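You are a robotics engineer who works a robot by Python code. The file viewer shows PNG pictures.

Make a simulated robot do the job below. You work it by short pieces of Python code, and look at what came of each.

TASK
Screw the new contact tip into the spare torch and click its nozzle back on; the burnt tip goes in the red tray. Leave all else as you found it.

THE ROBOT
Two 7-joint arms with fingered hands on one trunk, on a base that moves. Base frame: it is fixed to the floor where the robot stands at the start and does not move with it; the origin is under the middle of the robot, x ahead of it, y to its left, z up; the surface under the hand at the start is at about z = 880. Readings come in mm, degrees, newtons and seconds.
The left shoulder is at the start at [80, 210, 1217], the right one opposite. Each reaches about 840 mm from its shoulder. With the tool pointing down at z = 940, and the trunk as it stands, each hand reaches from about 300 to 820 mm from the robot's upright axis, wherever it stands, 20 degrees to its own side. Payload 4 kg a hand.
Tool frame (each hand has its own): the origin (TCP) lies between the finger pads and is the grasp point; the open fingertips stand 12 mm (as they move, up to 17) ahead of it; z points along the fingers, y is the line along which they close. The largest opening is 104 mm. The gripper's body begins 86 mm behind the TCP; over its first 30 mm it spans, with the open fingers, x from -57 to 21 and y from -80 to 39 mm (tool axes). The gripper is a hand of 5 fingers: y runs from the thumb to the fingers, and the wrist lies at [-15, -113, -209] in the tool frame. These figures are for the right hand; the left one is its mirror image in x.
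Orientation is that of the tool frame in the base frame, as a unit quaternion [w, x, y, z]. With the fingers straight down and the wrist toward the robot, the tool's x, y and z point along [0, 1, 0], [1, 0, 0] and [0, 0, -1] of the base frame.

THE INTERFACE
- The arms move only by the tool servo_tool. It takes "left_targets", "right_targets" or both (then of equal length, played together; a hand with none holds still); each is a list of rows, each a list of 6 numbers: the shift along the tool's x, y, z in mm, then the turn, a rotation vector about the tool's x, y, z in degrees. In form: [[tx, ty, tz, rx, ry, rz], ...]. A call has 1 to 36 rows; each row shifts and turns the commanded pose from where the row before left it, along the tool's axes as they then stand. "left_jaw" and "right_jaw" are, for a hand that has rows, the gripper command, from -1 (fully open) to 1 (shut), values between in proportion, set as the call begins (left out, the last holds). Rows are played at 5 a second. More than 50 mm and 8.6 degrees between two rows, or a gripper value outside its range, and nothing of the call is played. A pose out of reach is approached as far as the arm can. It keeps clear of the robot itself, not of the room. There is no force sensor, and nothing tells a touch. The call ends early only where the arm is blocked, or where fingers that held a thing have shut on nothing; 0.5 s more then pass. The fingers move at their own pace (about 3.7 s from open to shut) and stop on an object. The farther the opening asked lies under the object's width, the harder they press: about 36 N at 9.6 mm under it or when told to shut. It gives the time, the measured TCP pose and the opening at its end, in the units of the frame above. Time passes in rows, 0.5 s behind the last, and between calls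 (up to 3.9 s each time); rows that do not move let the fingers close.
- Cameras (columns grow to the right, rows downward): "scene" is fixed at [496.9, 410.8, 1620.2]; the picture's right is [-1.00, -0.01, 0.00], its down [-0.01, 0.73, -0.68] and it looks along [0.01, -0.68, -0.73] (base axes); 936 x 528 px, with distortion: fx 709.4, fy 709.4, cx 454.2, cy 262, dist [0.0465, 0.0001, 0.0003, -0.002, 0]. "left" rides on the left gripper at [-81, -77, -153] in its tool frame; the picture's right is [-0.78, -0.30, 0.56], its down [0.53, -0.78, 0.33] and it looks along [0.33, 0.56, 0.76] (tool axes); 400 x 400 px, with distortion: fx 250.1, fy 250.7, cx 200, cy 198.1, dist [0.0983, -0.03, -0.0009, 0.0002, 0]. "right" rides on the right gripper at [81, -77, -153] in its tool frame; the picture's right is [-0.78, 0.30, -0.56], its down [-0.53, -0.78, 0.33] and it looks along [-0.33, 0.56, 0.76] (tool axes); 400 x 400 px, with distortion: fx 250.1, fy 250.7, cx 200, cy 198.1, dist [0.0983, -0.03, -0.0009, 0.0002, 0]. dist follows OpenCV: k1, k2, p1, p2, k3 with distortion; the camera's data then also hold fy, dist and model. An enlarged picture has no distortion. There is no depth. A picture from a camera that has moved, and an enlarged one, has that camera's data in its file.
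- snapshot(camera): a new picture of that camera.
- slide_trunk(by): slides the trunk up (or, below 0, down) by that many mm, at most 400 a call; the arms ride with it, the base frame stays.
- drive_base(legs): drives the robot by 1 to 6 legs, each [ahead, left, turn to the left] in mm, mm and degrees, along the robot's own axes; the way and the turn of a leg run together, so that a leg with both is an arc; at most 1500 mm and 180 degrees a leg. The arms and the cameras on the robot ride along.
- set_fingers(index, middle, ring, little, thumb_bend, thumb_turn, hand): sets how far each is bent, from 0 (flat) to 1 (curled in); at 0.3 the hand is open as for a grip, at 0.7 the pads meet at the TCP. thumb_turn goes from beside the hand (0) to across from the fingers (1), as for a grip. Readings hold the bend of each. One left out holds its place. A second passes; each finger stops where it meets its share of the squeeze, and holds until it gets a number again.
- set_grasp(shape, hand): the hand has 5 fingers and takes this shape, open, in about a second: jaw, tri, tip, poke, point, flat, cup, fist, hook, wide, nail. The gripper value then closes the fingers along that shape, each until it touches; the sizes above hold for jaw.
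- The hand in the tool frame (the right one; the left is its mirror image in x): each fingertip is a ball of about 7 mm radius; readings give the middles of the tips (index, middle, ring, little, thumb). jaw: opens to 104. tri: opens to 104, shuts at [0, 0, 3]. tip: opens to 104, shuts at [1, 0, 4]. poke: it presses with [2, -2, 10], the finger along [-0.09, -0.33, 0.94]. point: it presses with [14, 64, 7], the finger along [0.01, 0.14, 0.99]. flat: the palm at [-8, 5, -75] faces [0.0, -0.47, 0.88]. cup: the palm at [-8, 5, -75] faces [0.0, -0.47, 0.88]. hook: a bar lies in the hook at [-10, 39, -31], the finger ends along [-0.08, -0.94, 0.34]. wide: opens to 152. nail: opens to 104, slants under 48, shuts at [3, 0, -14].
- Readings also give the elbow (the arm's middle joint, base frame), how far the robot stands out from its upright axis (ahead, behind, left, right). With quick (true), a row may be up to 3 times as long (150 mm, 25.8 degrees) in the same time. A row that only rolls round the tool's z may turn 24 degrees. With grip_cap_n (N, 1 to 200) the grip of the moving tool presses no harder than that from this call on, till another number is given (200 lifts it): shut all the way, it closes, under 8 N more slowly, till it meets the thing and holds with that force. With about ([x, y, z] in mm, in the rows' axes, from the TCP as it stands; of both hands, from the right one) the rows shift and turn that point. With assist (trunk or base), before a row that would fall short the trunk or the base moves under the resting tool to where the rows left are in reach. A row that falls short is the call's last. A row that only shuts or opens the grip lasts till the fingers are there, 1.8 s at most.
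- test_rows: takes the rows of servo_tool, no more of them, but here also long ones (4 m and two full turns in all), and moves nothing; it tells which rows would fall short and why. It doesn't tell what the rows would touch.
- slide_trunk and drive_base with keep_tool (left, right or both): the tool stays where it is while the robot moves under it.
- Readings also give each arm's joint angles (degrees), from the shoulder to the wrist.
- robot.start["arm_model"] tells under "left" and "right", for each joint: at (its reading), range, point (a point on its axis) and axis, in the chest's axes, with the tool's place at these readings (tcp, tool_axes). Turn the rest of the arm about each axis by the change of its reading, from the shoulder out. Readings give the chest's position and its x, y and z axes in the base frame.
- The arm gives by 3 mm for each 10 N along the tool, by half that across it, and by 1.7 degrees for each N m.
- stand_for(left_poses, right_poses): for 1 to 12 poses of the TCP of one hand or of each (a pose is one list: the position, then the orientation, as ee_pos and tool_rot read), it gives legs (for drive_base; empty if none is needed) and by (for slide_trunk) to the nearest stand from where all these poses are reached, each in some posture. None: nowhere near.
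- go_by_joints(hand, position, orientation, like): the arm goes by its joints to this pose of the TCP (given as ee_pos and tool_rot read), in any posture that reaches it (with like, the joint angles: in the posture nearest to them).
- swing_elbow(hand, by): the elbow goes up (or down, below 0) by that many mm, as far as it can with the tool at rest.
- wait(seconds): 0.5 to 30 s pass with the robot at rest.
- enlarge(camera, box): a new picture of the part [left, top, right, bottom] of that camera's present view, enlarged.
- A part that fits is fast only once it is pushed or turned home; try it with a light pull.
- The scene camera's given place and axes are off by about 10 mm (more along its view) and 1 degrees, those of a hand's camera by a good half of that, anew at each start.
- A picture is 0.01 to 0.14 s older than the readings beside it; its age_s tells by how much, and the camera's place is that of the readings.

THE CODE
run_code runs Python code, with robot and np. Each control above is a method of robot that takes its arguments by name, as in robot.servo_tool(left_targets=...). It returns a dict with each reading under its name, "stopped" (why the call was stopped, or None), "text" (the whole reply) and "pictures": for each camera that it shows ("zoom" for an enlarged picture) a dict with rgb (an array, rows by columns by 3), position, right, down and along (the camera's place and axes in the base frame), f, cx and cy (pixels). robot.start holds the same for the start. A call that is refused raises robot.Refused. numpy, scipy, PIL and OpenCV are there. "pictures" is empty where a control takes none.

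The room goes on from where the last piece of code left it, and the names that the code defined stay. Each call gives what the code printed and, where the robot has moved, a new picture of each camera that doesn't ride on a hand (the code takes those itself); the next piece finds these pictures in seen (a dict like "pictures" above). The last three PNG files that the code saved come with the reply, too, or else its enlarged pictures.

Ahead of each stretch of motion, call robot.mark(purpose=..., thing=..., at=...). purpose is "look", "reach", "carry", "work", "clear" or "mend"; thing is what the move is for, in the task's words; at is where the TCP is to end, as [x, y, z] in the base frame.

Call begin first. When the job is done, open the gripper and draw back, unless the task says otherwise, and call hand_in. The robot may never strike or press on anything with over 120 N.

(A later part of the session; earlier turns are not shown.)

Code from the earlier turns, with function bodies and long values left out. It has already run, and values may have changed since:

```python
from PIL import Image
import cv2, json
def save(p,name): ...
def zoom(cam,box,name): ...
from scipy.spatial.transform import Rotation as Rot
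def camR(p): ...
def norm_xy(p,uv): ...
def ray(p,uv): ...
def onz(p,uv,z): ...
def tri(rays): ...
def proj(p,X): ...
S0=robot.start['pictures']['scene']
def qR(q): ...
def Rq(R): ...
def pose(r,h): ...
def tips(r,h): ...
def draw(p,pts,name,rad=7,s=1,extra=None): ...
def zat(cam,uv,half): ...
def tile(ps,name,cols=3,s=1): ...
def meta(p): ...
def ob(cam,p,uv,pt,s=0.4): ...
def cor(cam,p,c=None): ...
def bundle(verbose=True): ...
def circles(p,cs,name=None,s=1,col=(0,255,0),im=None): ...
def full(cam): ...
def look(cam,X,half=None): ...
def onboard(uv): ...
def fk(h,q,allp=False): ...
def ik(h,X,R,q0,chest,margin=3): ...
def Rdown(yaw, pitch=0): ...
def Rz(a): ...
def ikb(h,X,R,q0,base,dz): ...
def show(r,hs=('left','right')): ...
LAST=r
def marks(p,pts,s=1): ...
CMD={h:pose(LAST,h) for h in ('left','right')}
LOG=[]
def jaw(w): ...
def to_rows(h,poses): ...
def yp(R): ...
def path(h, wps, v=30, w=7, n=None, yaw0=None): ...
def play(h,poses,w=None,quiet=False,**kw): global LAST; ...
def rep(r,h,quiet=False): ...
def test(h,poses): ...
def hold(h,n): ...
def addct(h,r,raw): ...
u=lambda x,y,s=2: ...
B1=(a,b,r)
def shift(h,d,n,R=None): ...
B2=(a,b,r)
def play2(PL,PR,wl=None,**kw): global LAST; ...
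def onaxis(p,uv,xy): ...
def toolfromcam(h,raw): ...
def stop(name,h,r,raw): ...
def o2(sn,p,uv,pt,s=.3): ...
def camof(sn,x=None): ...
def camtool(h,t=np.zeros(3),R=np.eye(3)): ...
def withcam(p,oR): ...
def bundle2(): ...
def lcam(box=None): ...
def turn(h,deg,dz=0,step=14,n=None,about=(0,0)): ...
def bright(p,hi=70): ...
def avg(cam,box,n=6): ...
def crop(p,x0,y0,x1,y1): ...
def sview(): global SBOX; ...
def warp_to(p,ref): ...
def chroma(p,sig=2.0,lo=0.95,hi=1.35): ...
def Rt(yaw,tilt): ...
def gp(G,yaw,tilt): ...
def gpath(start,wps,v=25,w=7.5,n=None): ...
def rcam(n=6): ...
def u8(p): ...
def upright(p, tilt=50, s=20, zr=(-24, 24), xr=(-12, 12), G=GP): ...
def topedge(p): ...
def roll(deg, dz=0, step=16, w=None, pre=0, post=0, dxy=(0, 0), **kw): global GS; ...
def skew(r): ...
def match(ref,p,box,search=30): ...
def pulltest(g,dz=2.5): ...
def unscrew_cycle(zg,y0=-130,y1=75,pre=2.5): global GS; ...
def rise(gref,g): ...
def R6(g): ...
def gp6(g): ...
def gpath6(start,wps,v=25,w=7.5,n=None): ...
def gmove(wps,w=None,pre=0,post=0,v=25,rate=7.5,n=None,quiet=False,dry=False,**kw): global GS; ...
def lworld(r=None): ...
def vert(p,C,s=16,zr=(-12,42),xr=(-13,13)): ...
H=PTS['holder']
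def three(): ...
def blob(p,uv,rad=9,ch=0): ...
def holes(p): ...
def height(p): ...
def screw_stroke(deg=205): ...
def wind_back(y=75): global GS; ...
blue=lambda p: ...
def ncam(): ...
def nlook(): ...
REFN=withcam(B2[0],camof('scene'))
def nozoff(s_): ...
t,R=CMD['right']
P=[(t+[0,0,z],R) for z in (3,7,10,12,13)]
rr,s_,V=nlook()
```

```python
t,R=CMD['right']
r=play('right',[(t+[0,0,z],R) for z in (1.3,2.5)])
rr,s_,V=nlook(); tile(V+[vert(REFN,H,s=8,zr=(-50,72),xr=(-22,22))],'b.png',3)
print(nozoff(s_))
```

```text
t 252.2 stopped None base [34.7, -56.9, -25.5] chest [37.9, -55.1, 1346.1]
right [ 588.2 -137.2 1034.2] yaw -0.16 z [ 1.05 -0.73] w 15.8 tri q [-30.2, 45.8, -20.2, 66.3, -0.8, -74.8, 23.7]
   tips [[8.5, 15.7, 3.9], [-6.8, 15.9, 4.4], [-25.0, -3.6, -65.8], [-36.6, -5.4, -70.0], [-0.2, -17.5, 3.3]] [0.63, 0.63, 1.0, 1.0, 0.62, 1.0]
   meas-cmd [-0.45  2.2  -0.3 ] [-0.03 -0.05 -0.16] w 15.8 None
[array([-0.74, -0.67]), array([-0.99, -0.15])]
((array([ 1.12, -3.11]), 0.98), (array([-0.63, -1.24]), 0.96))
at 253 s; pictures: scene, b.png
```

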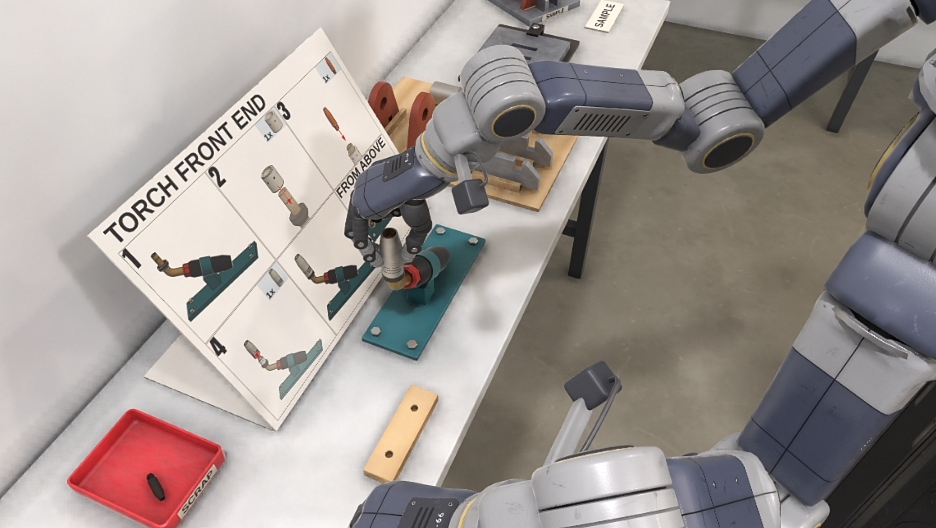

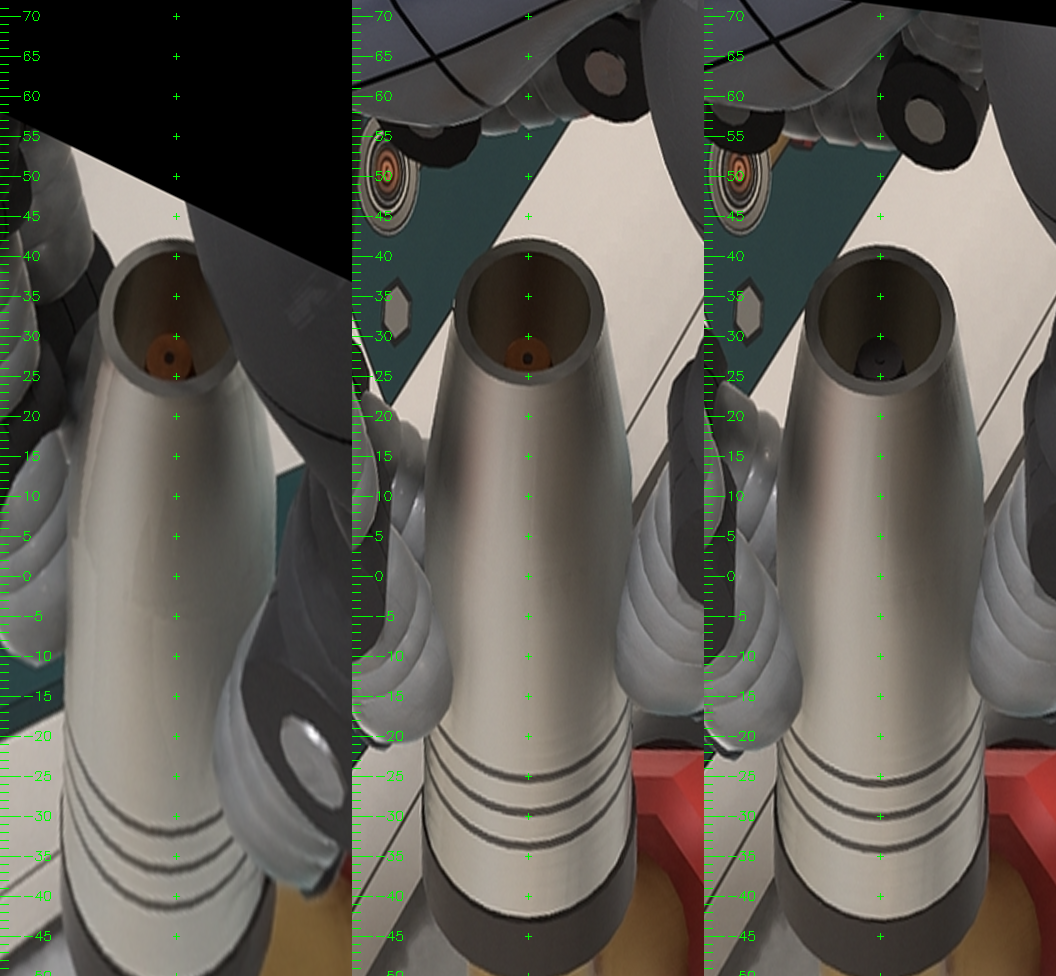

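```python
t,R=CMD['right']
r=play('right',[(t+[0,0,-z],R) for z in (2.5,5)],quiet=True)
rr,s_,V=nlook(); print(nozoff(s_))
robot.mark(purpose='clear',thing='nozzle',at=[520,-260,1130])
r=play('right',hold('right',1),w=60)
rr,s_,V=nlook(); tile(V+[vert(withcam(B1[0],camof('scene')),H,s=8,zr=(-50,72),xr=(-22,22))],'b.png',3)
print(nozoff(s_),nozoff(B1[0]))
tile([crop(warp_to(p,REFN),370,100,570,460) for p in (B1[0],s_)],'a.png',2,3)
```

```text
meas-cmd [-0.65 -1.1   2.6 ] [-0.19 -0.38 -0.16] w 15.0 None
[array([-0.73, -0.69]), array([-0.99, -0.15])]
((array([ 0.71, -3.05]), 0.97), (array([-0.68, -1.18]), 0.96))
t 257.8 stopped None base [34.7, -56.9, -25.5] chest [36.8, -57.2, 1346.1]
right [ 588.4 -140.  1030.3] yaw -0.15 z [ 1.05 -0.89] w 60.3 tri q [-30.2, 45.8, -20.2, 65.8, -0.9, -74.3, 23.6]
   tips [[9.2, 37.3, 4.8], [-8.9, 36.8, 3.8], [-25.0, -8.4, -55.6], [-37.1, -7.8, -62.1], [-0.5, -38.5, 2.7]] [0.46, 0.47, 0.96, 0.96, 0.47, 1.0]
   meas-cmd [-0.25 -0.6   0.8 ] [-0.19 -0.05 -0.16] w 60.3 None
[array([-0.73, -0.68]), array([-0.99, -0.15])]
((array([ 0.68, -3.03]), 0.97), (array([-0.68, -1.14]), 0.96)) ((array([-0.03, -0.04]), 1.0), (array([-0.  , -0.01]), 1.0))
at 258 s; pictures: scene, b.png, a.png
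```

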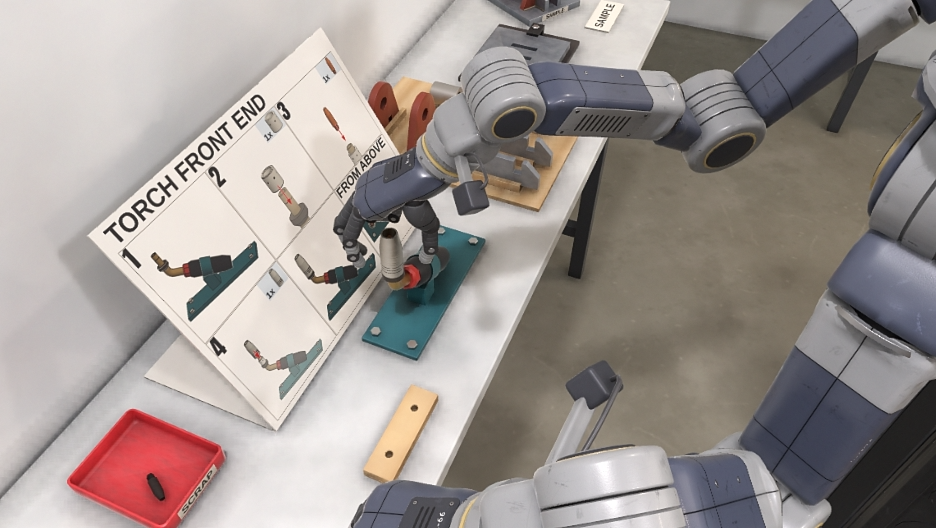

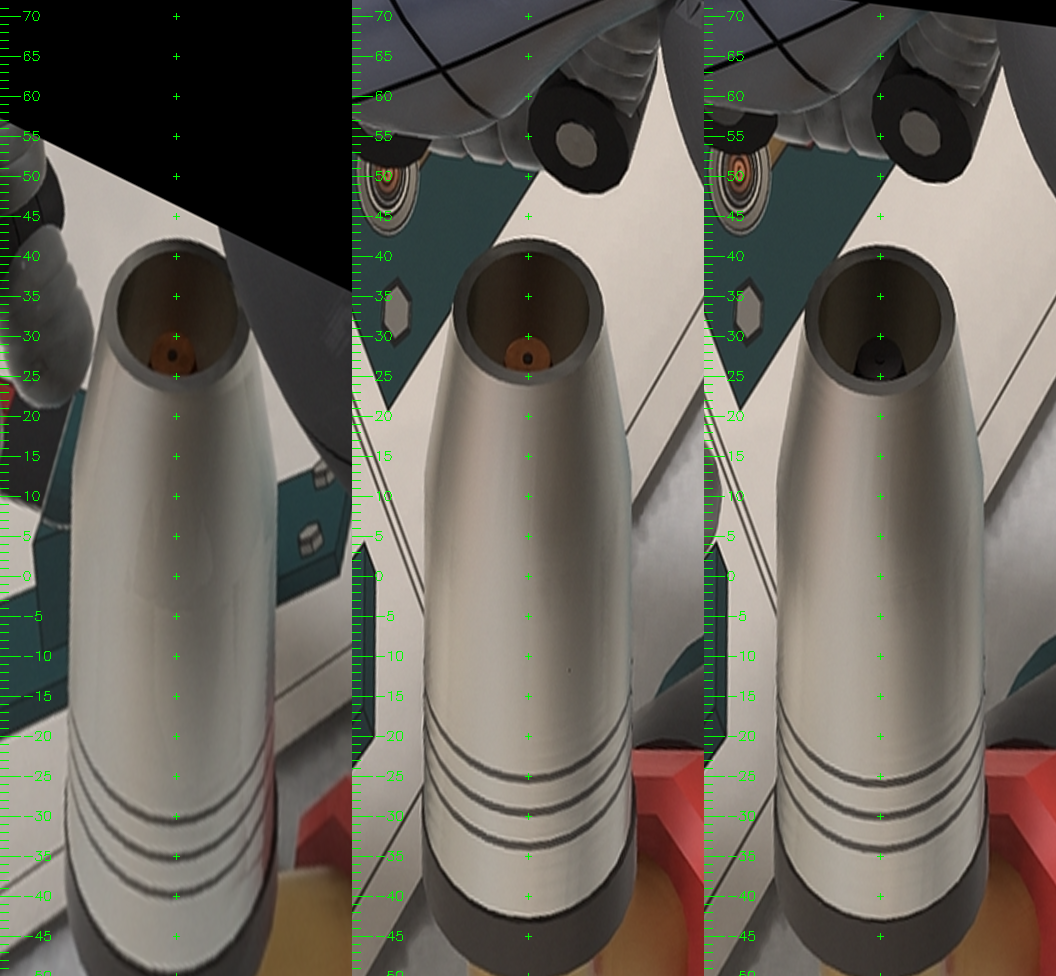

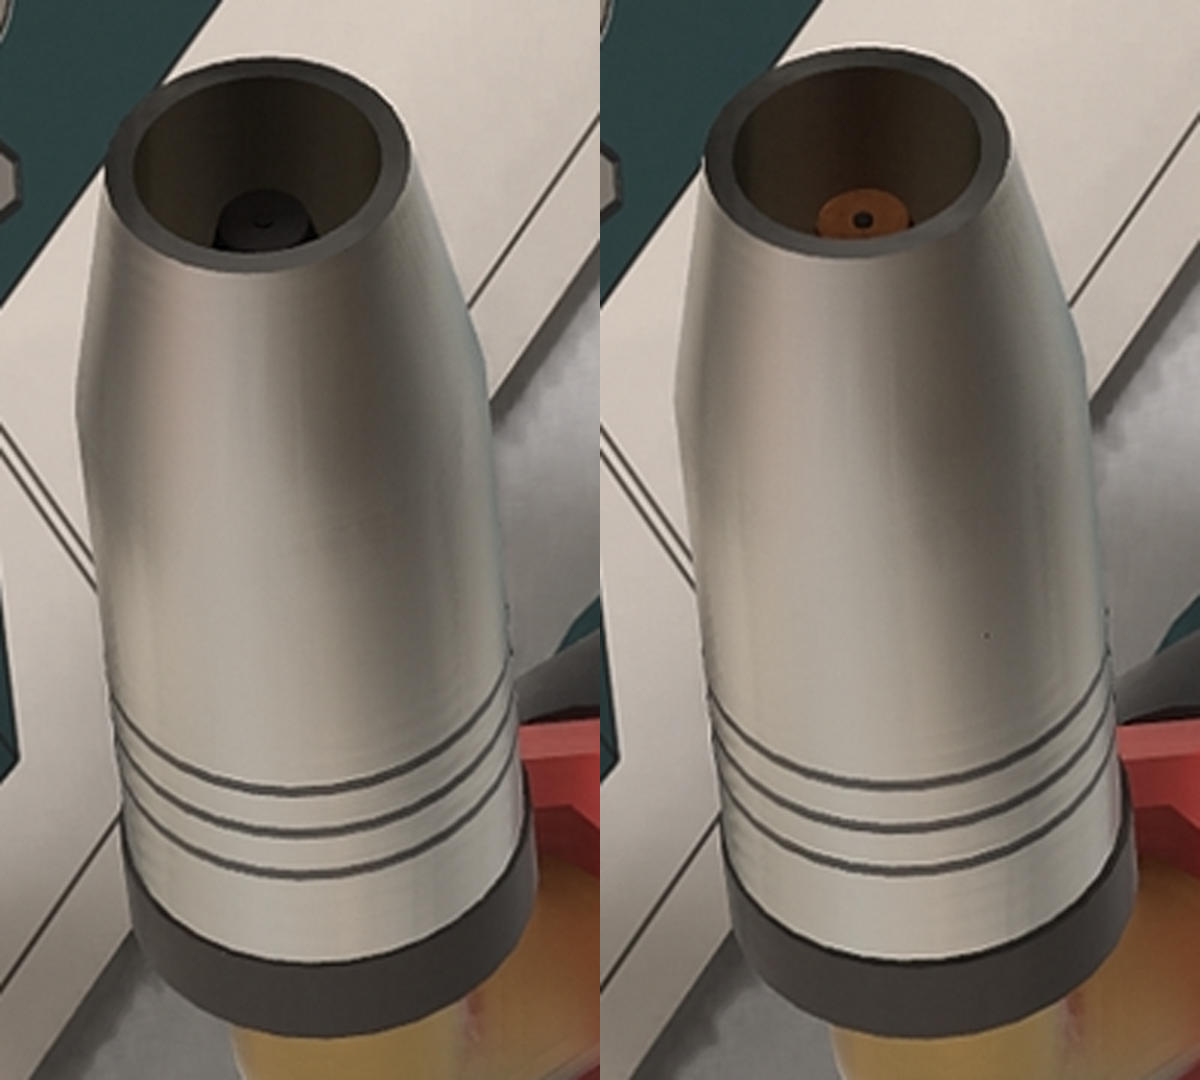

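```python
robot.mark(purpose='mend',thing='nozzle: lift it clear and click it home again',at=[588.4,-140,1056])
r=play('right',hold('right',1),w=0,grip_cap_n=20)
if r['left_width'] and r['right_width']>20: r=play('right',hold('right',2))
t,R=CMD['right']; print(t); ZN=t[2]
r=play('right',[(t+[0,0,z],R) for z in (2,5,8,12,17,22,25.5)])
rr,s_,V=nlook(); tile(V,'b.png',2); tile([rr,crop(s_,270,60,670,460)],'a.png',2,1.9)
```

```text
t 261.1 stopped None base [34.7, -56.9, -25.5] chest [37.5, -57.1, 1346.1]
right [ 588.8 -139.5 1030. ] yaw -0.07 z [ 1.13 -0.97] w 16.4 tri q [-30.2, 45.7, -20.2, 65.8, -0.9, -74.2, 23.6]
   tips [[8.7, 14.8, 4.3], [-10.9, 14.6, 4.6], [-25.3, -7.0, -60.3], [-35.2, -5.8, -65.8], [0.1, -17.3, 2.9]] [0.63, 0.64, 0.98, 0.99, 0.62, 1.0]
   meas-cmd [ 0.15 -0.1   0.5 ] [-0.27 -0.13 -0.08] w 16.4 None
[ 588.65 -139.4  1029.5 ]
t 263.1 stopped None base [34.6, -57.0, -25.5] chest [37.4, -57.3, 1346.2]
right [ 588.4 -140.9 1054.1] yaw -0.16 z [ 0.89 -0.89] w 14.4 tri q [-30.1, 47.9, -19.7, 67.4, -0.2, -77.9, 22.8]
   tips [[8.7, 14.8, 4.3], [-10.9, 14.6, 4.6], [-24.7, -4.9, -65.0], [-37.4, -4.9, -70.6], [0.1, -17.3, 2.9]] [0.63, 0.64, 1.0, 1.0, 0.63, 1.0]
   meas-cmd [-0.25 -1.5  -0.9 ] [-0.19  0.11 -0.16] w 14.4 None
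[array([-0.73, -0.68]), array([-0.99, -0.15])]
at 264 s; pictures: scene, b.png, a.png
```

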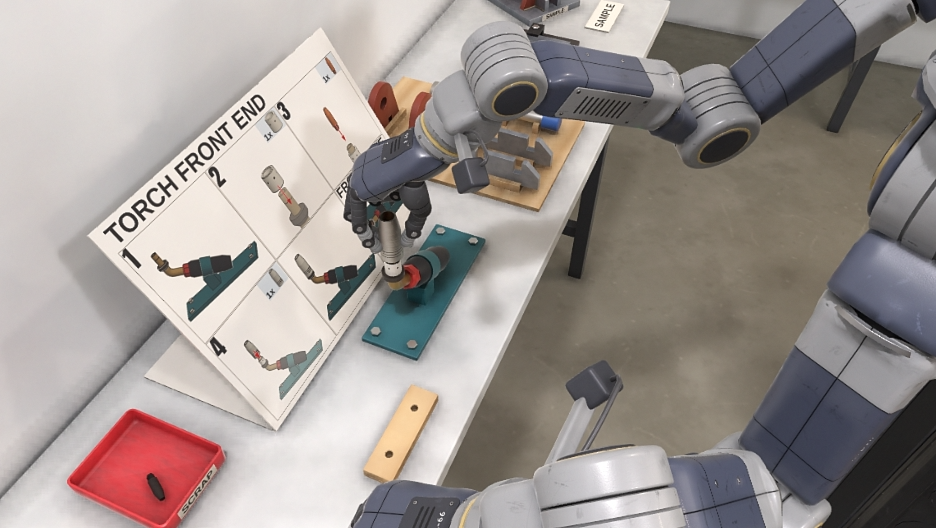

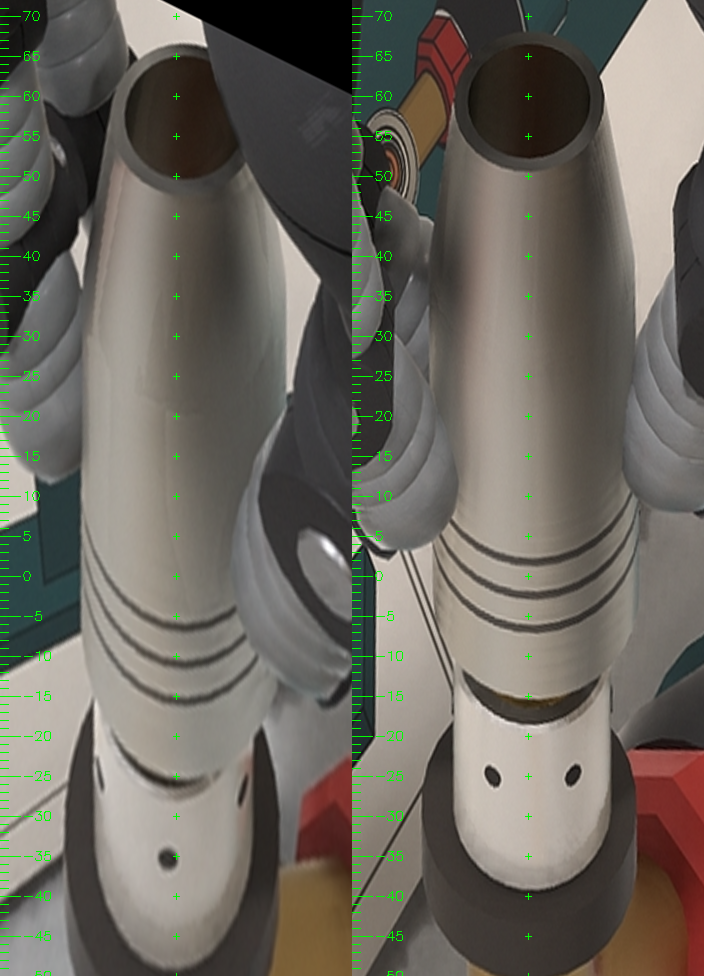

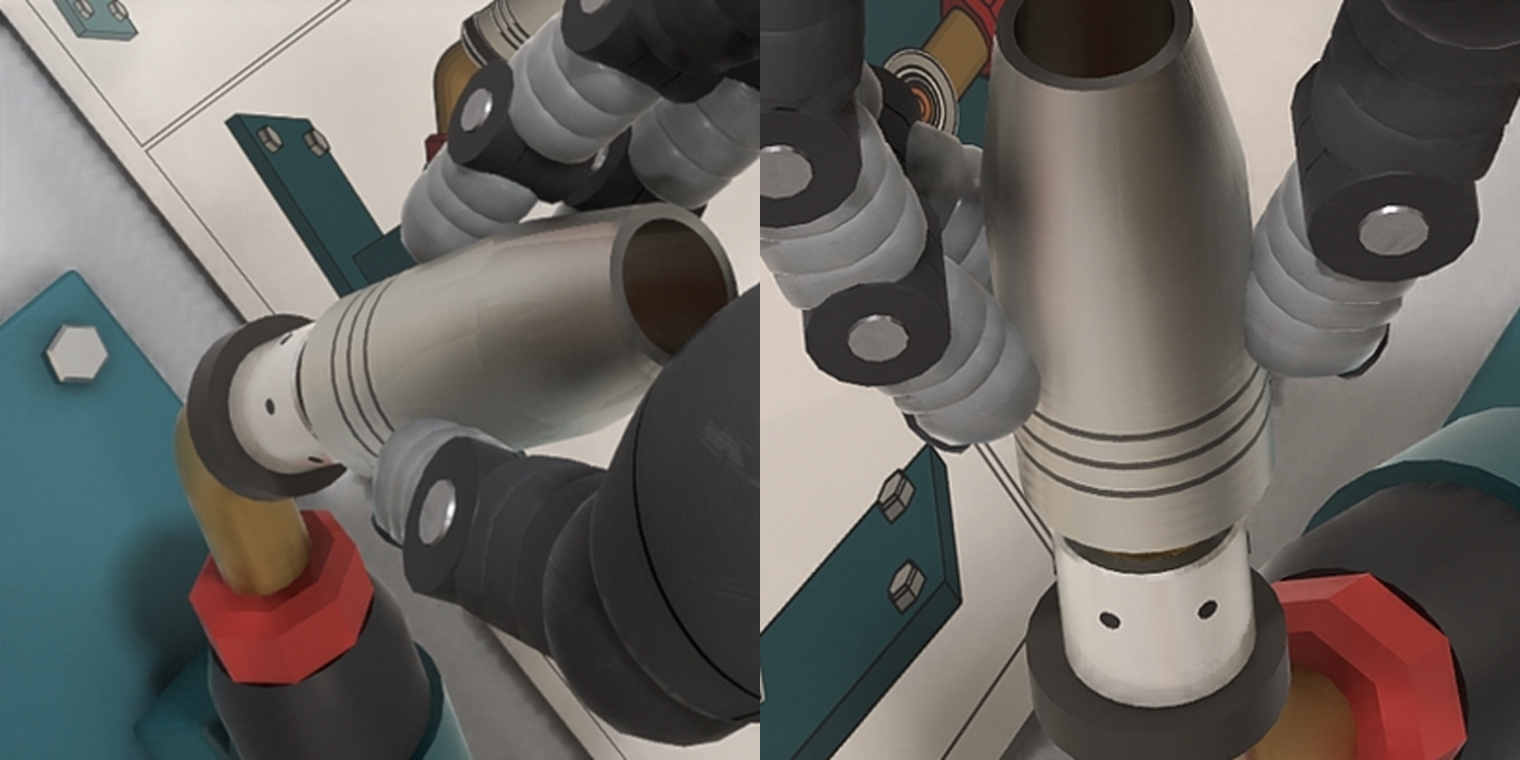

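```python
robot.mark(purpose='work',thing='nozzle: click it home',at=[588.5,-139.5,1030])
t,R=CMD['right']; R2=Rot.from_rotvec(np.radians([-1.0,-0.9,0])).as_matrix()@R
zs=[1054.5,1052.5,1049.5,1046,1042,1038,1034,1030.5,1027,1024,1021.5,1020,1019]
P=[(np.array([588.8-0.4*k,-138.0-0.4*k,z]),R2) for z,k in zip(zs,np.linspace(0,1,len(zs)))]
r=play('right',P[:4],quiet=True,grip_cap_n=24)
if LOG[-1][2][2]<4.5:
    r=play('right',P[4:])
rr,s_,V=nlook(); tile(V+[vert(REFN,H,s=8,zr=(-50,72),xr=(-22,22))],'b.png',3); print(nozoff(s_)); PRESS=(rr,s_)
```

```text
meas-cmd [-0.8 -1.6  2.9] [-0.24 -0.21 -0.17] w 13.7 None
t 267.3 stopped None base [34.7, -56.9, -25.5] chest [34.5, -55.7, 1345.4]
right [ 588.  -138.  1029.7] yaw 0.04 z [ 2.43 -1.78] w 14.6 tri q [-30.5, 45.2, -20.7, 65.7, -2.4, -72.9, 24.3]
   tips [[9.2, 14.2, 4.4], [-11.0, 13.9, 4.1], [-26.0, -3.9, -66.3], [-37.4, -4.9, -70.6], [-1.0, -17.4, 3.4]] [0.64, 0.65, 1.0, 1.0, 0.62, 1.0]
   meas-cmd [-0.4  0.4 10.7] [-0.08 -0.53  0.  ] w 14.6 None
[array([-0.73, -0.68]), array([-0.99, -0.15])]
((array([4.96, 1.41]), 0.9), (array([2.95, 1.15]), 0.98))
at 268 s; pictures: scene, b.png
```

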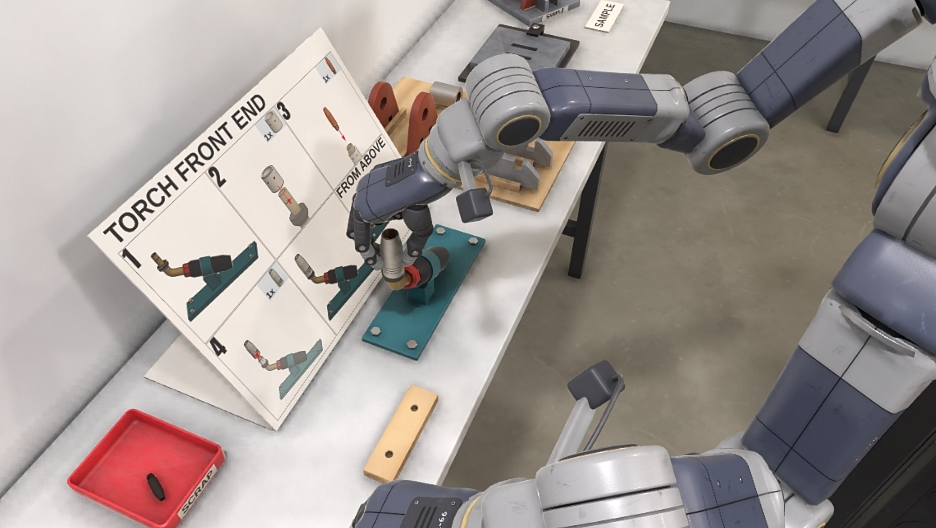

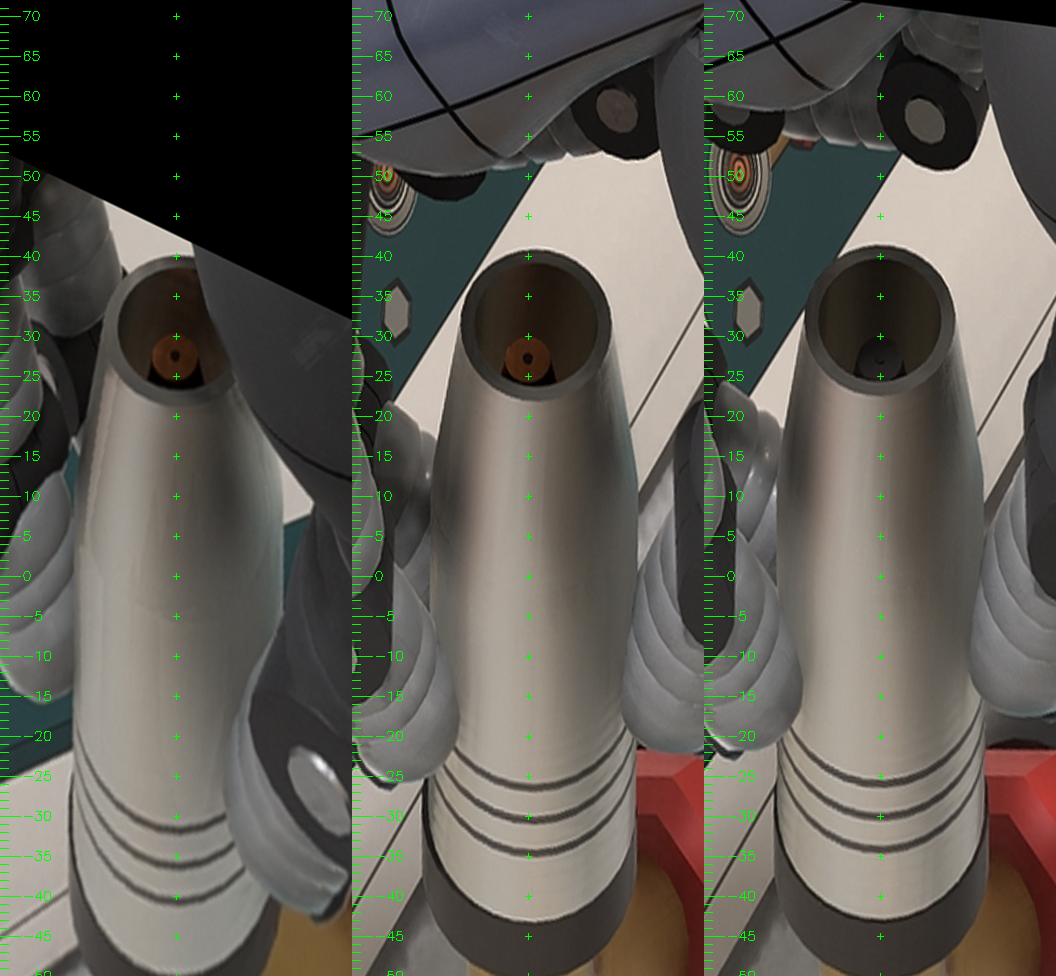

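```python
t,R=CMD['right']
r=play('right',[(t+[0.7,-0.2,-z],R) for z in (2,4)])
rr,s_,V=nlook(); print(nozoff(s_)); V1=V
t,R=CMD['right']
r=play('right',[(np.array([t[0],t[1],z]),R) for z in (1019,1024,1028,1030.3)])
rr,s_,V=nlook(); print(nozoff(s_)); tile(V1+V,'b.png',4)
```

```text
t 270.5 stopped None base [34.7, -56.9, -25.5] chest [33.5, -57.5, 1346.2]
right [ 588.6 -138.8 1027.9] yaw 0.04 z [ 2.67 -1.86] w 15.2 tri q [-30.5, 45.2, -20.7, 65.2, -2.5, -72.3, 24.3]
   tips [[8.3, 13.6, 4.1], [-9.6, 14.4, 3.0], [-26.0, -3.9, -66.3], [-37.4, -4.9, -70.6], [-1.5, -18.1, 2.7]] [0.65, 0.66, 1.0, 1.0, 0.62, 1.0]
   meas-cmd [-0.5 -0.2 12.9] [-0.16 -0.77  0.01] w 15.2 None
[array([-0.73, -0.68]), array([-0.99, -0.15])]
((array([1.98, 1.28]), 0.95), (array([2.8 , 1.34]), 0.97))
t 272.3 stopped None base [34.8, -56.9, -25.5] chest [36.9, -56.7, 1345.3]
right [ 587.5 -140.3 1029.2] yaw -0.05 z [ 1.94 -1.95] w 14.4 tri q [-30.6, 45.5, -20.6, 65.9, -2.3, -73.9, 24.1]
   tips [[8.3, 13.6, 4.1], [-8.9, 14.5, 4.4], [-26.0, -3.9, -66.3], [-37.4, -4.9, -70.6], [0.4, -18.4, 2.4]] [0.64, 0.65, 1.0, 1.0, 0.62, 1.0]
   meas-cmd [-1.6 -1.7 -1.1] [-0.24 -0.05 -0.09] w 14.4 None
[array([-0.73, -0.69]), array([-0.99, -0.15])]
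((array([1.84, 1.28]), 0.95), (array([2.74, 1.27]), 0.98))
at 273 s; pictures: scene, b.png
```

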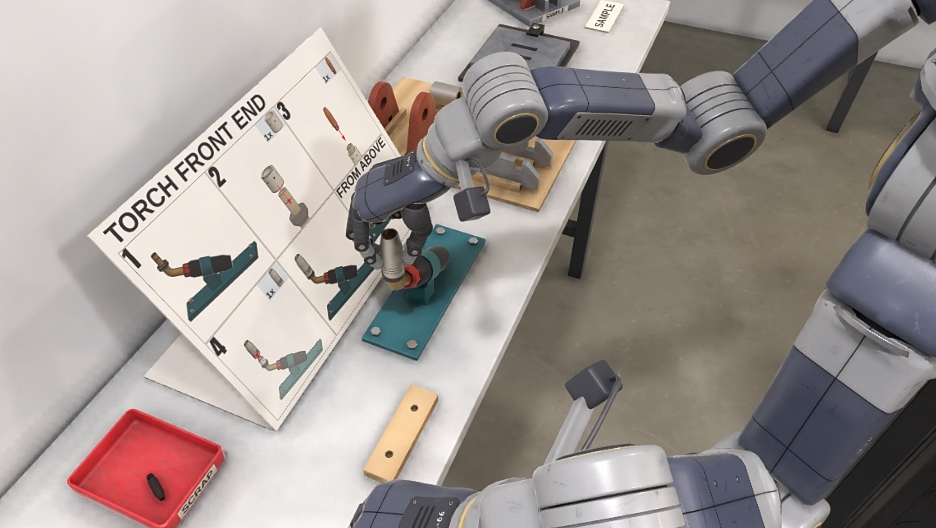

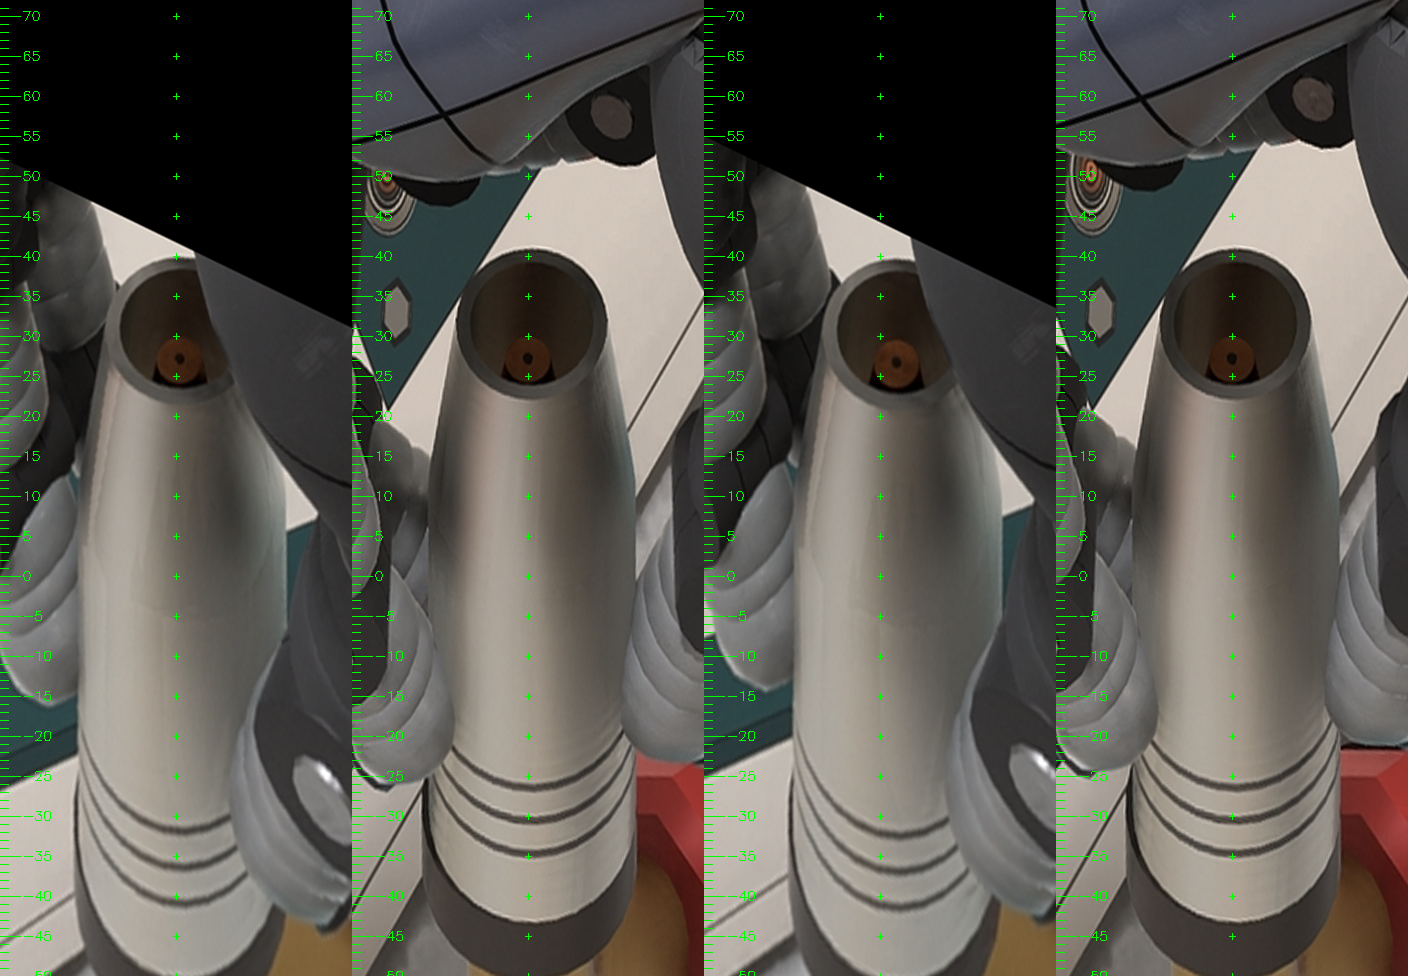

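```python
robot.mark(purpose='clear',thing='nozzle',at=[500,-260,1115])
t,R=CMD['right']
r=play('right',[(t+[0,0,-2.2],R)]*4,w=104)
rr,s_,V=nlook(); print(nozoff(s_))
if r['right_width']>38:
    P=path('right',[[586,-143,1085,0],[500,-260,1115,0]],v=22)
    tx=test('right',P); print(tx)
    r=play('right',P)
s_=look('scene',H+[0,0,10]); print(nozoff(s_))
tile([crop(warp_to(p,REFN),340,90,640,500) for p in (B1[0],s_)],'a.png',2,2.2)
f=robot.snapshot(camera='scene')['pictures']['scene']
d=np.abs(cv2.GaussianBlur(f['rgb'].astype(np.float32),(0,0),1)-cv2.GaussianBlur(S0['rgb'].astype(np.float32),(0,0),1))
Image.fromarray(np.clip(d*3,0,255).astype(np.uint8)).save('b.png')
save(look('scene',[830,50,890],60),'c.png'); show(LAST)
```

```text
t 274.3 stopped None base [34.7, -56.9, -25.5] chest [36.5, -56.2, 1345.7]
right [ 588.7 -138.3 1029.7] yaw -0.05 z [ 1.94 -1.95] w 87.4 tri q [-30.6, 45.4, -20.6, 66.0, -2.3, -73.8, 24.1]
   tips [[9.3, 48.7, 5.1], [-9.4, 48.0, 5.4], [-25.7, -6.0, -60.0], [-37.5, -8.0, -64.6], [-0.2, -49.0, 3.9]] [0.37, 0.39, 0.98, 0.98, 0.36, 0.99]
   meas-cmd [-0.4  0.3  1.6] [-0.24 -0.05 -0.09] w 87.4 None
[array([-0.74, -0.67]), array([-0.99, -0.15])]
((array([1.95, 1.14]), 0.96), (array([2.7, 1.2]), 0.98))
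every row is in reach
right fingertips at the last pose, as now bent (base frame): [[557.0, -251.0, 1113.0], [558.0, -269.0, 1113.0], [491.0, -284.0, 1172.0], [491.0, -296.0, 1178.0], [440.0, -260.0, 1114.0]]
t 277.8 stopped None base [34.7, -56.9, -25.5] chest [36.3, -56.7, 1345.3]
right [ 498.5 -260.4 1116. ] yaw -0.16 z [0.16 0.16] w 94.5 tri q [-14.0, 39.5, -16.1, 97.1, 7.5, -97.7, 8.4]
   tips [[8.5, 57.8, 3.0], [-9.5, 59.8, 2.8], [-23.7, -6.5, -56.3], [-35.4, -7.7, -61.7], [-0.6, -58.7, 0.8]] [0.31, 0.3, 0.95, 0.96, 0.35, 0.97]
   meas-cmd [-1.5 -0.4  1. ] [ 0.16 -0.16 -0.16] w 94.5 None
((array([-3.99,  6.49]), 0.78), (array([2.7, 1.2]), 0.98))
t 277.8 stopped None base [34.7, -56.9, -25.5] chest [36.3, -56.7, 1345.3]
left [ 530.5  224.8 1080.4] yaw -20.04 z [ 0.07 -0.09] w 97.3 tip q [65.9, 23.1, -3.3, 112.8, 34.1, -109.8, -38.0]
   tips [[0.0, 59.4, 1.7], [9.4, -3.5, -46.6], [25.1, -7.5, -54.8], [35.7, -8.5, -61.6], [-0.3, -58.9, 2.5]] [0.31, 0.93, 0.95, 0.96, 0.3, 0.97]
right [ 498.5 -260.4 1116. ] yaw -0.16 z [0.16 0.16] w 94.5 tri q [-14.0, 39.5, -16.1, 97.1, 7.5, -97.7, 8.4]
   tips [[8.5, 57.8, 3.0], [-9.5, 59.8, 2.8], [-23.7, -6.5, -56.3], [-35.4, -7.7, -61.7], [-0.6, -58.7, 0.8]] [0.31, 0.3, 0.95, 0.96, 0.35, 0.97]
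at 279 s; pictures: scene, a.png, b.png, c.png
```

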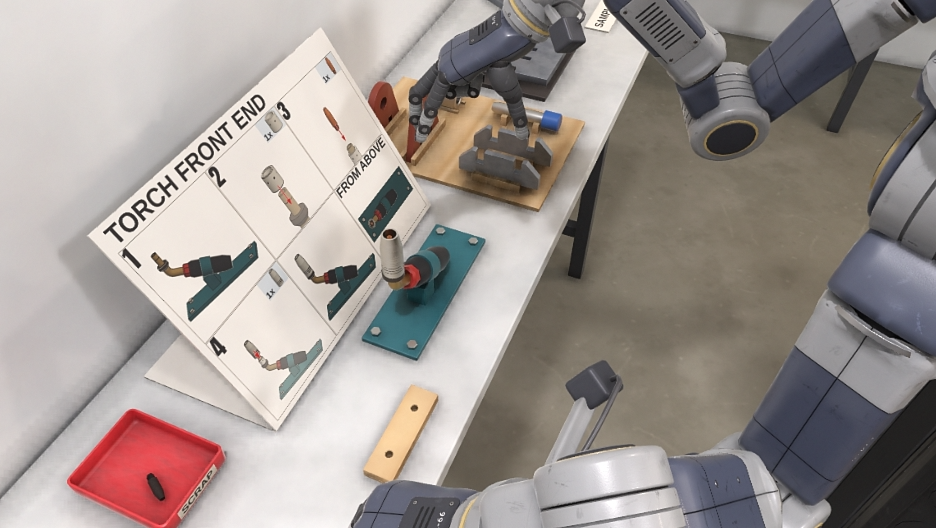

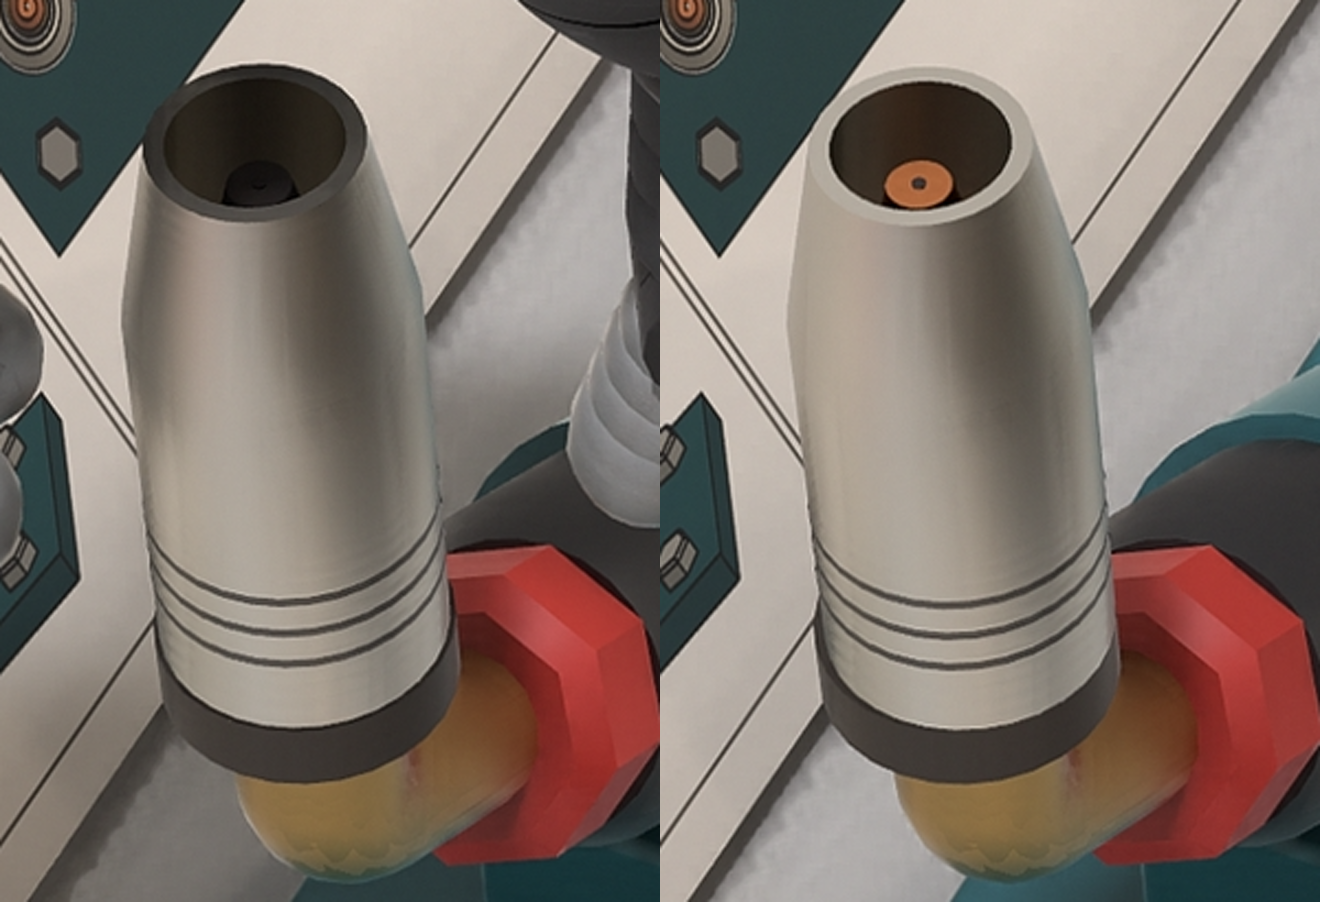

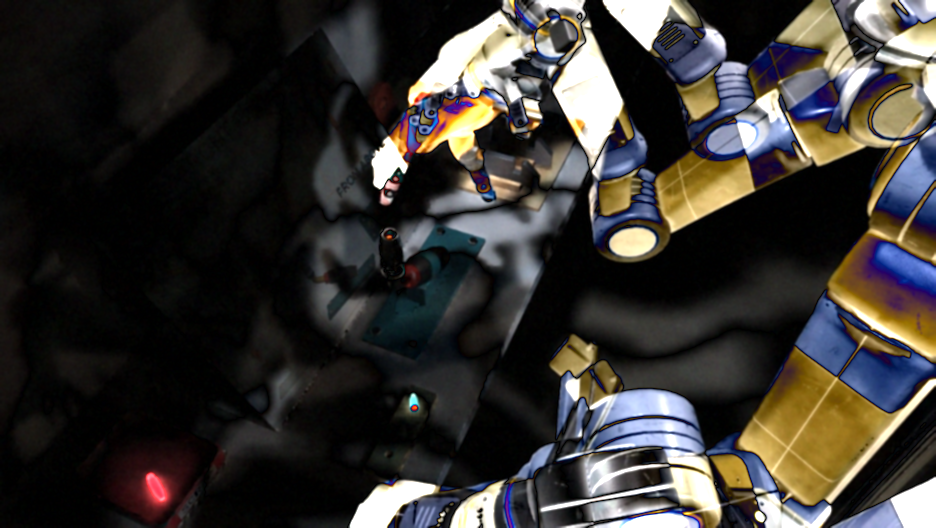

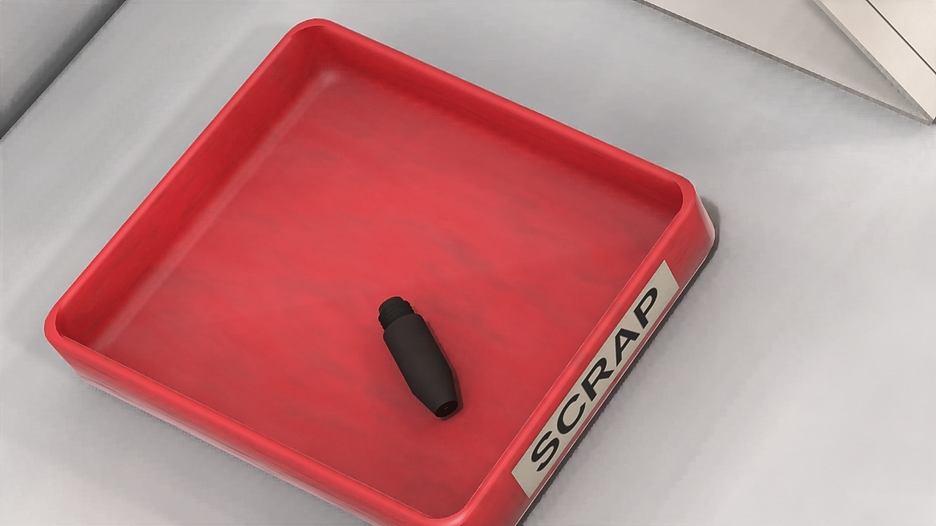

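Request:
hand_in()

```text
Handed in.
```

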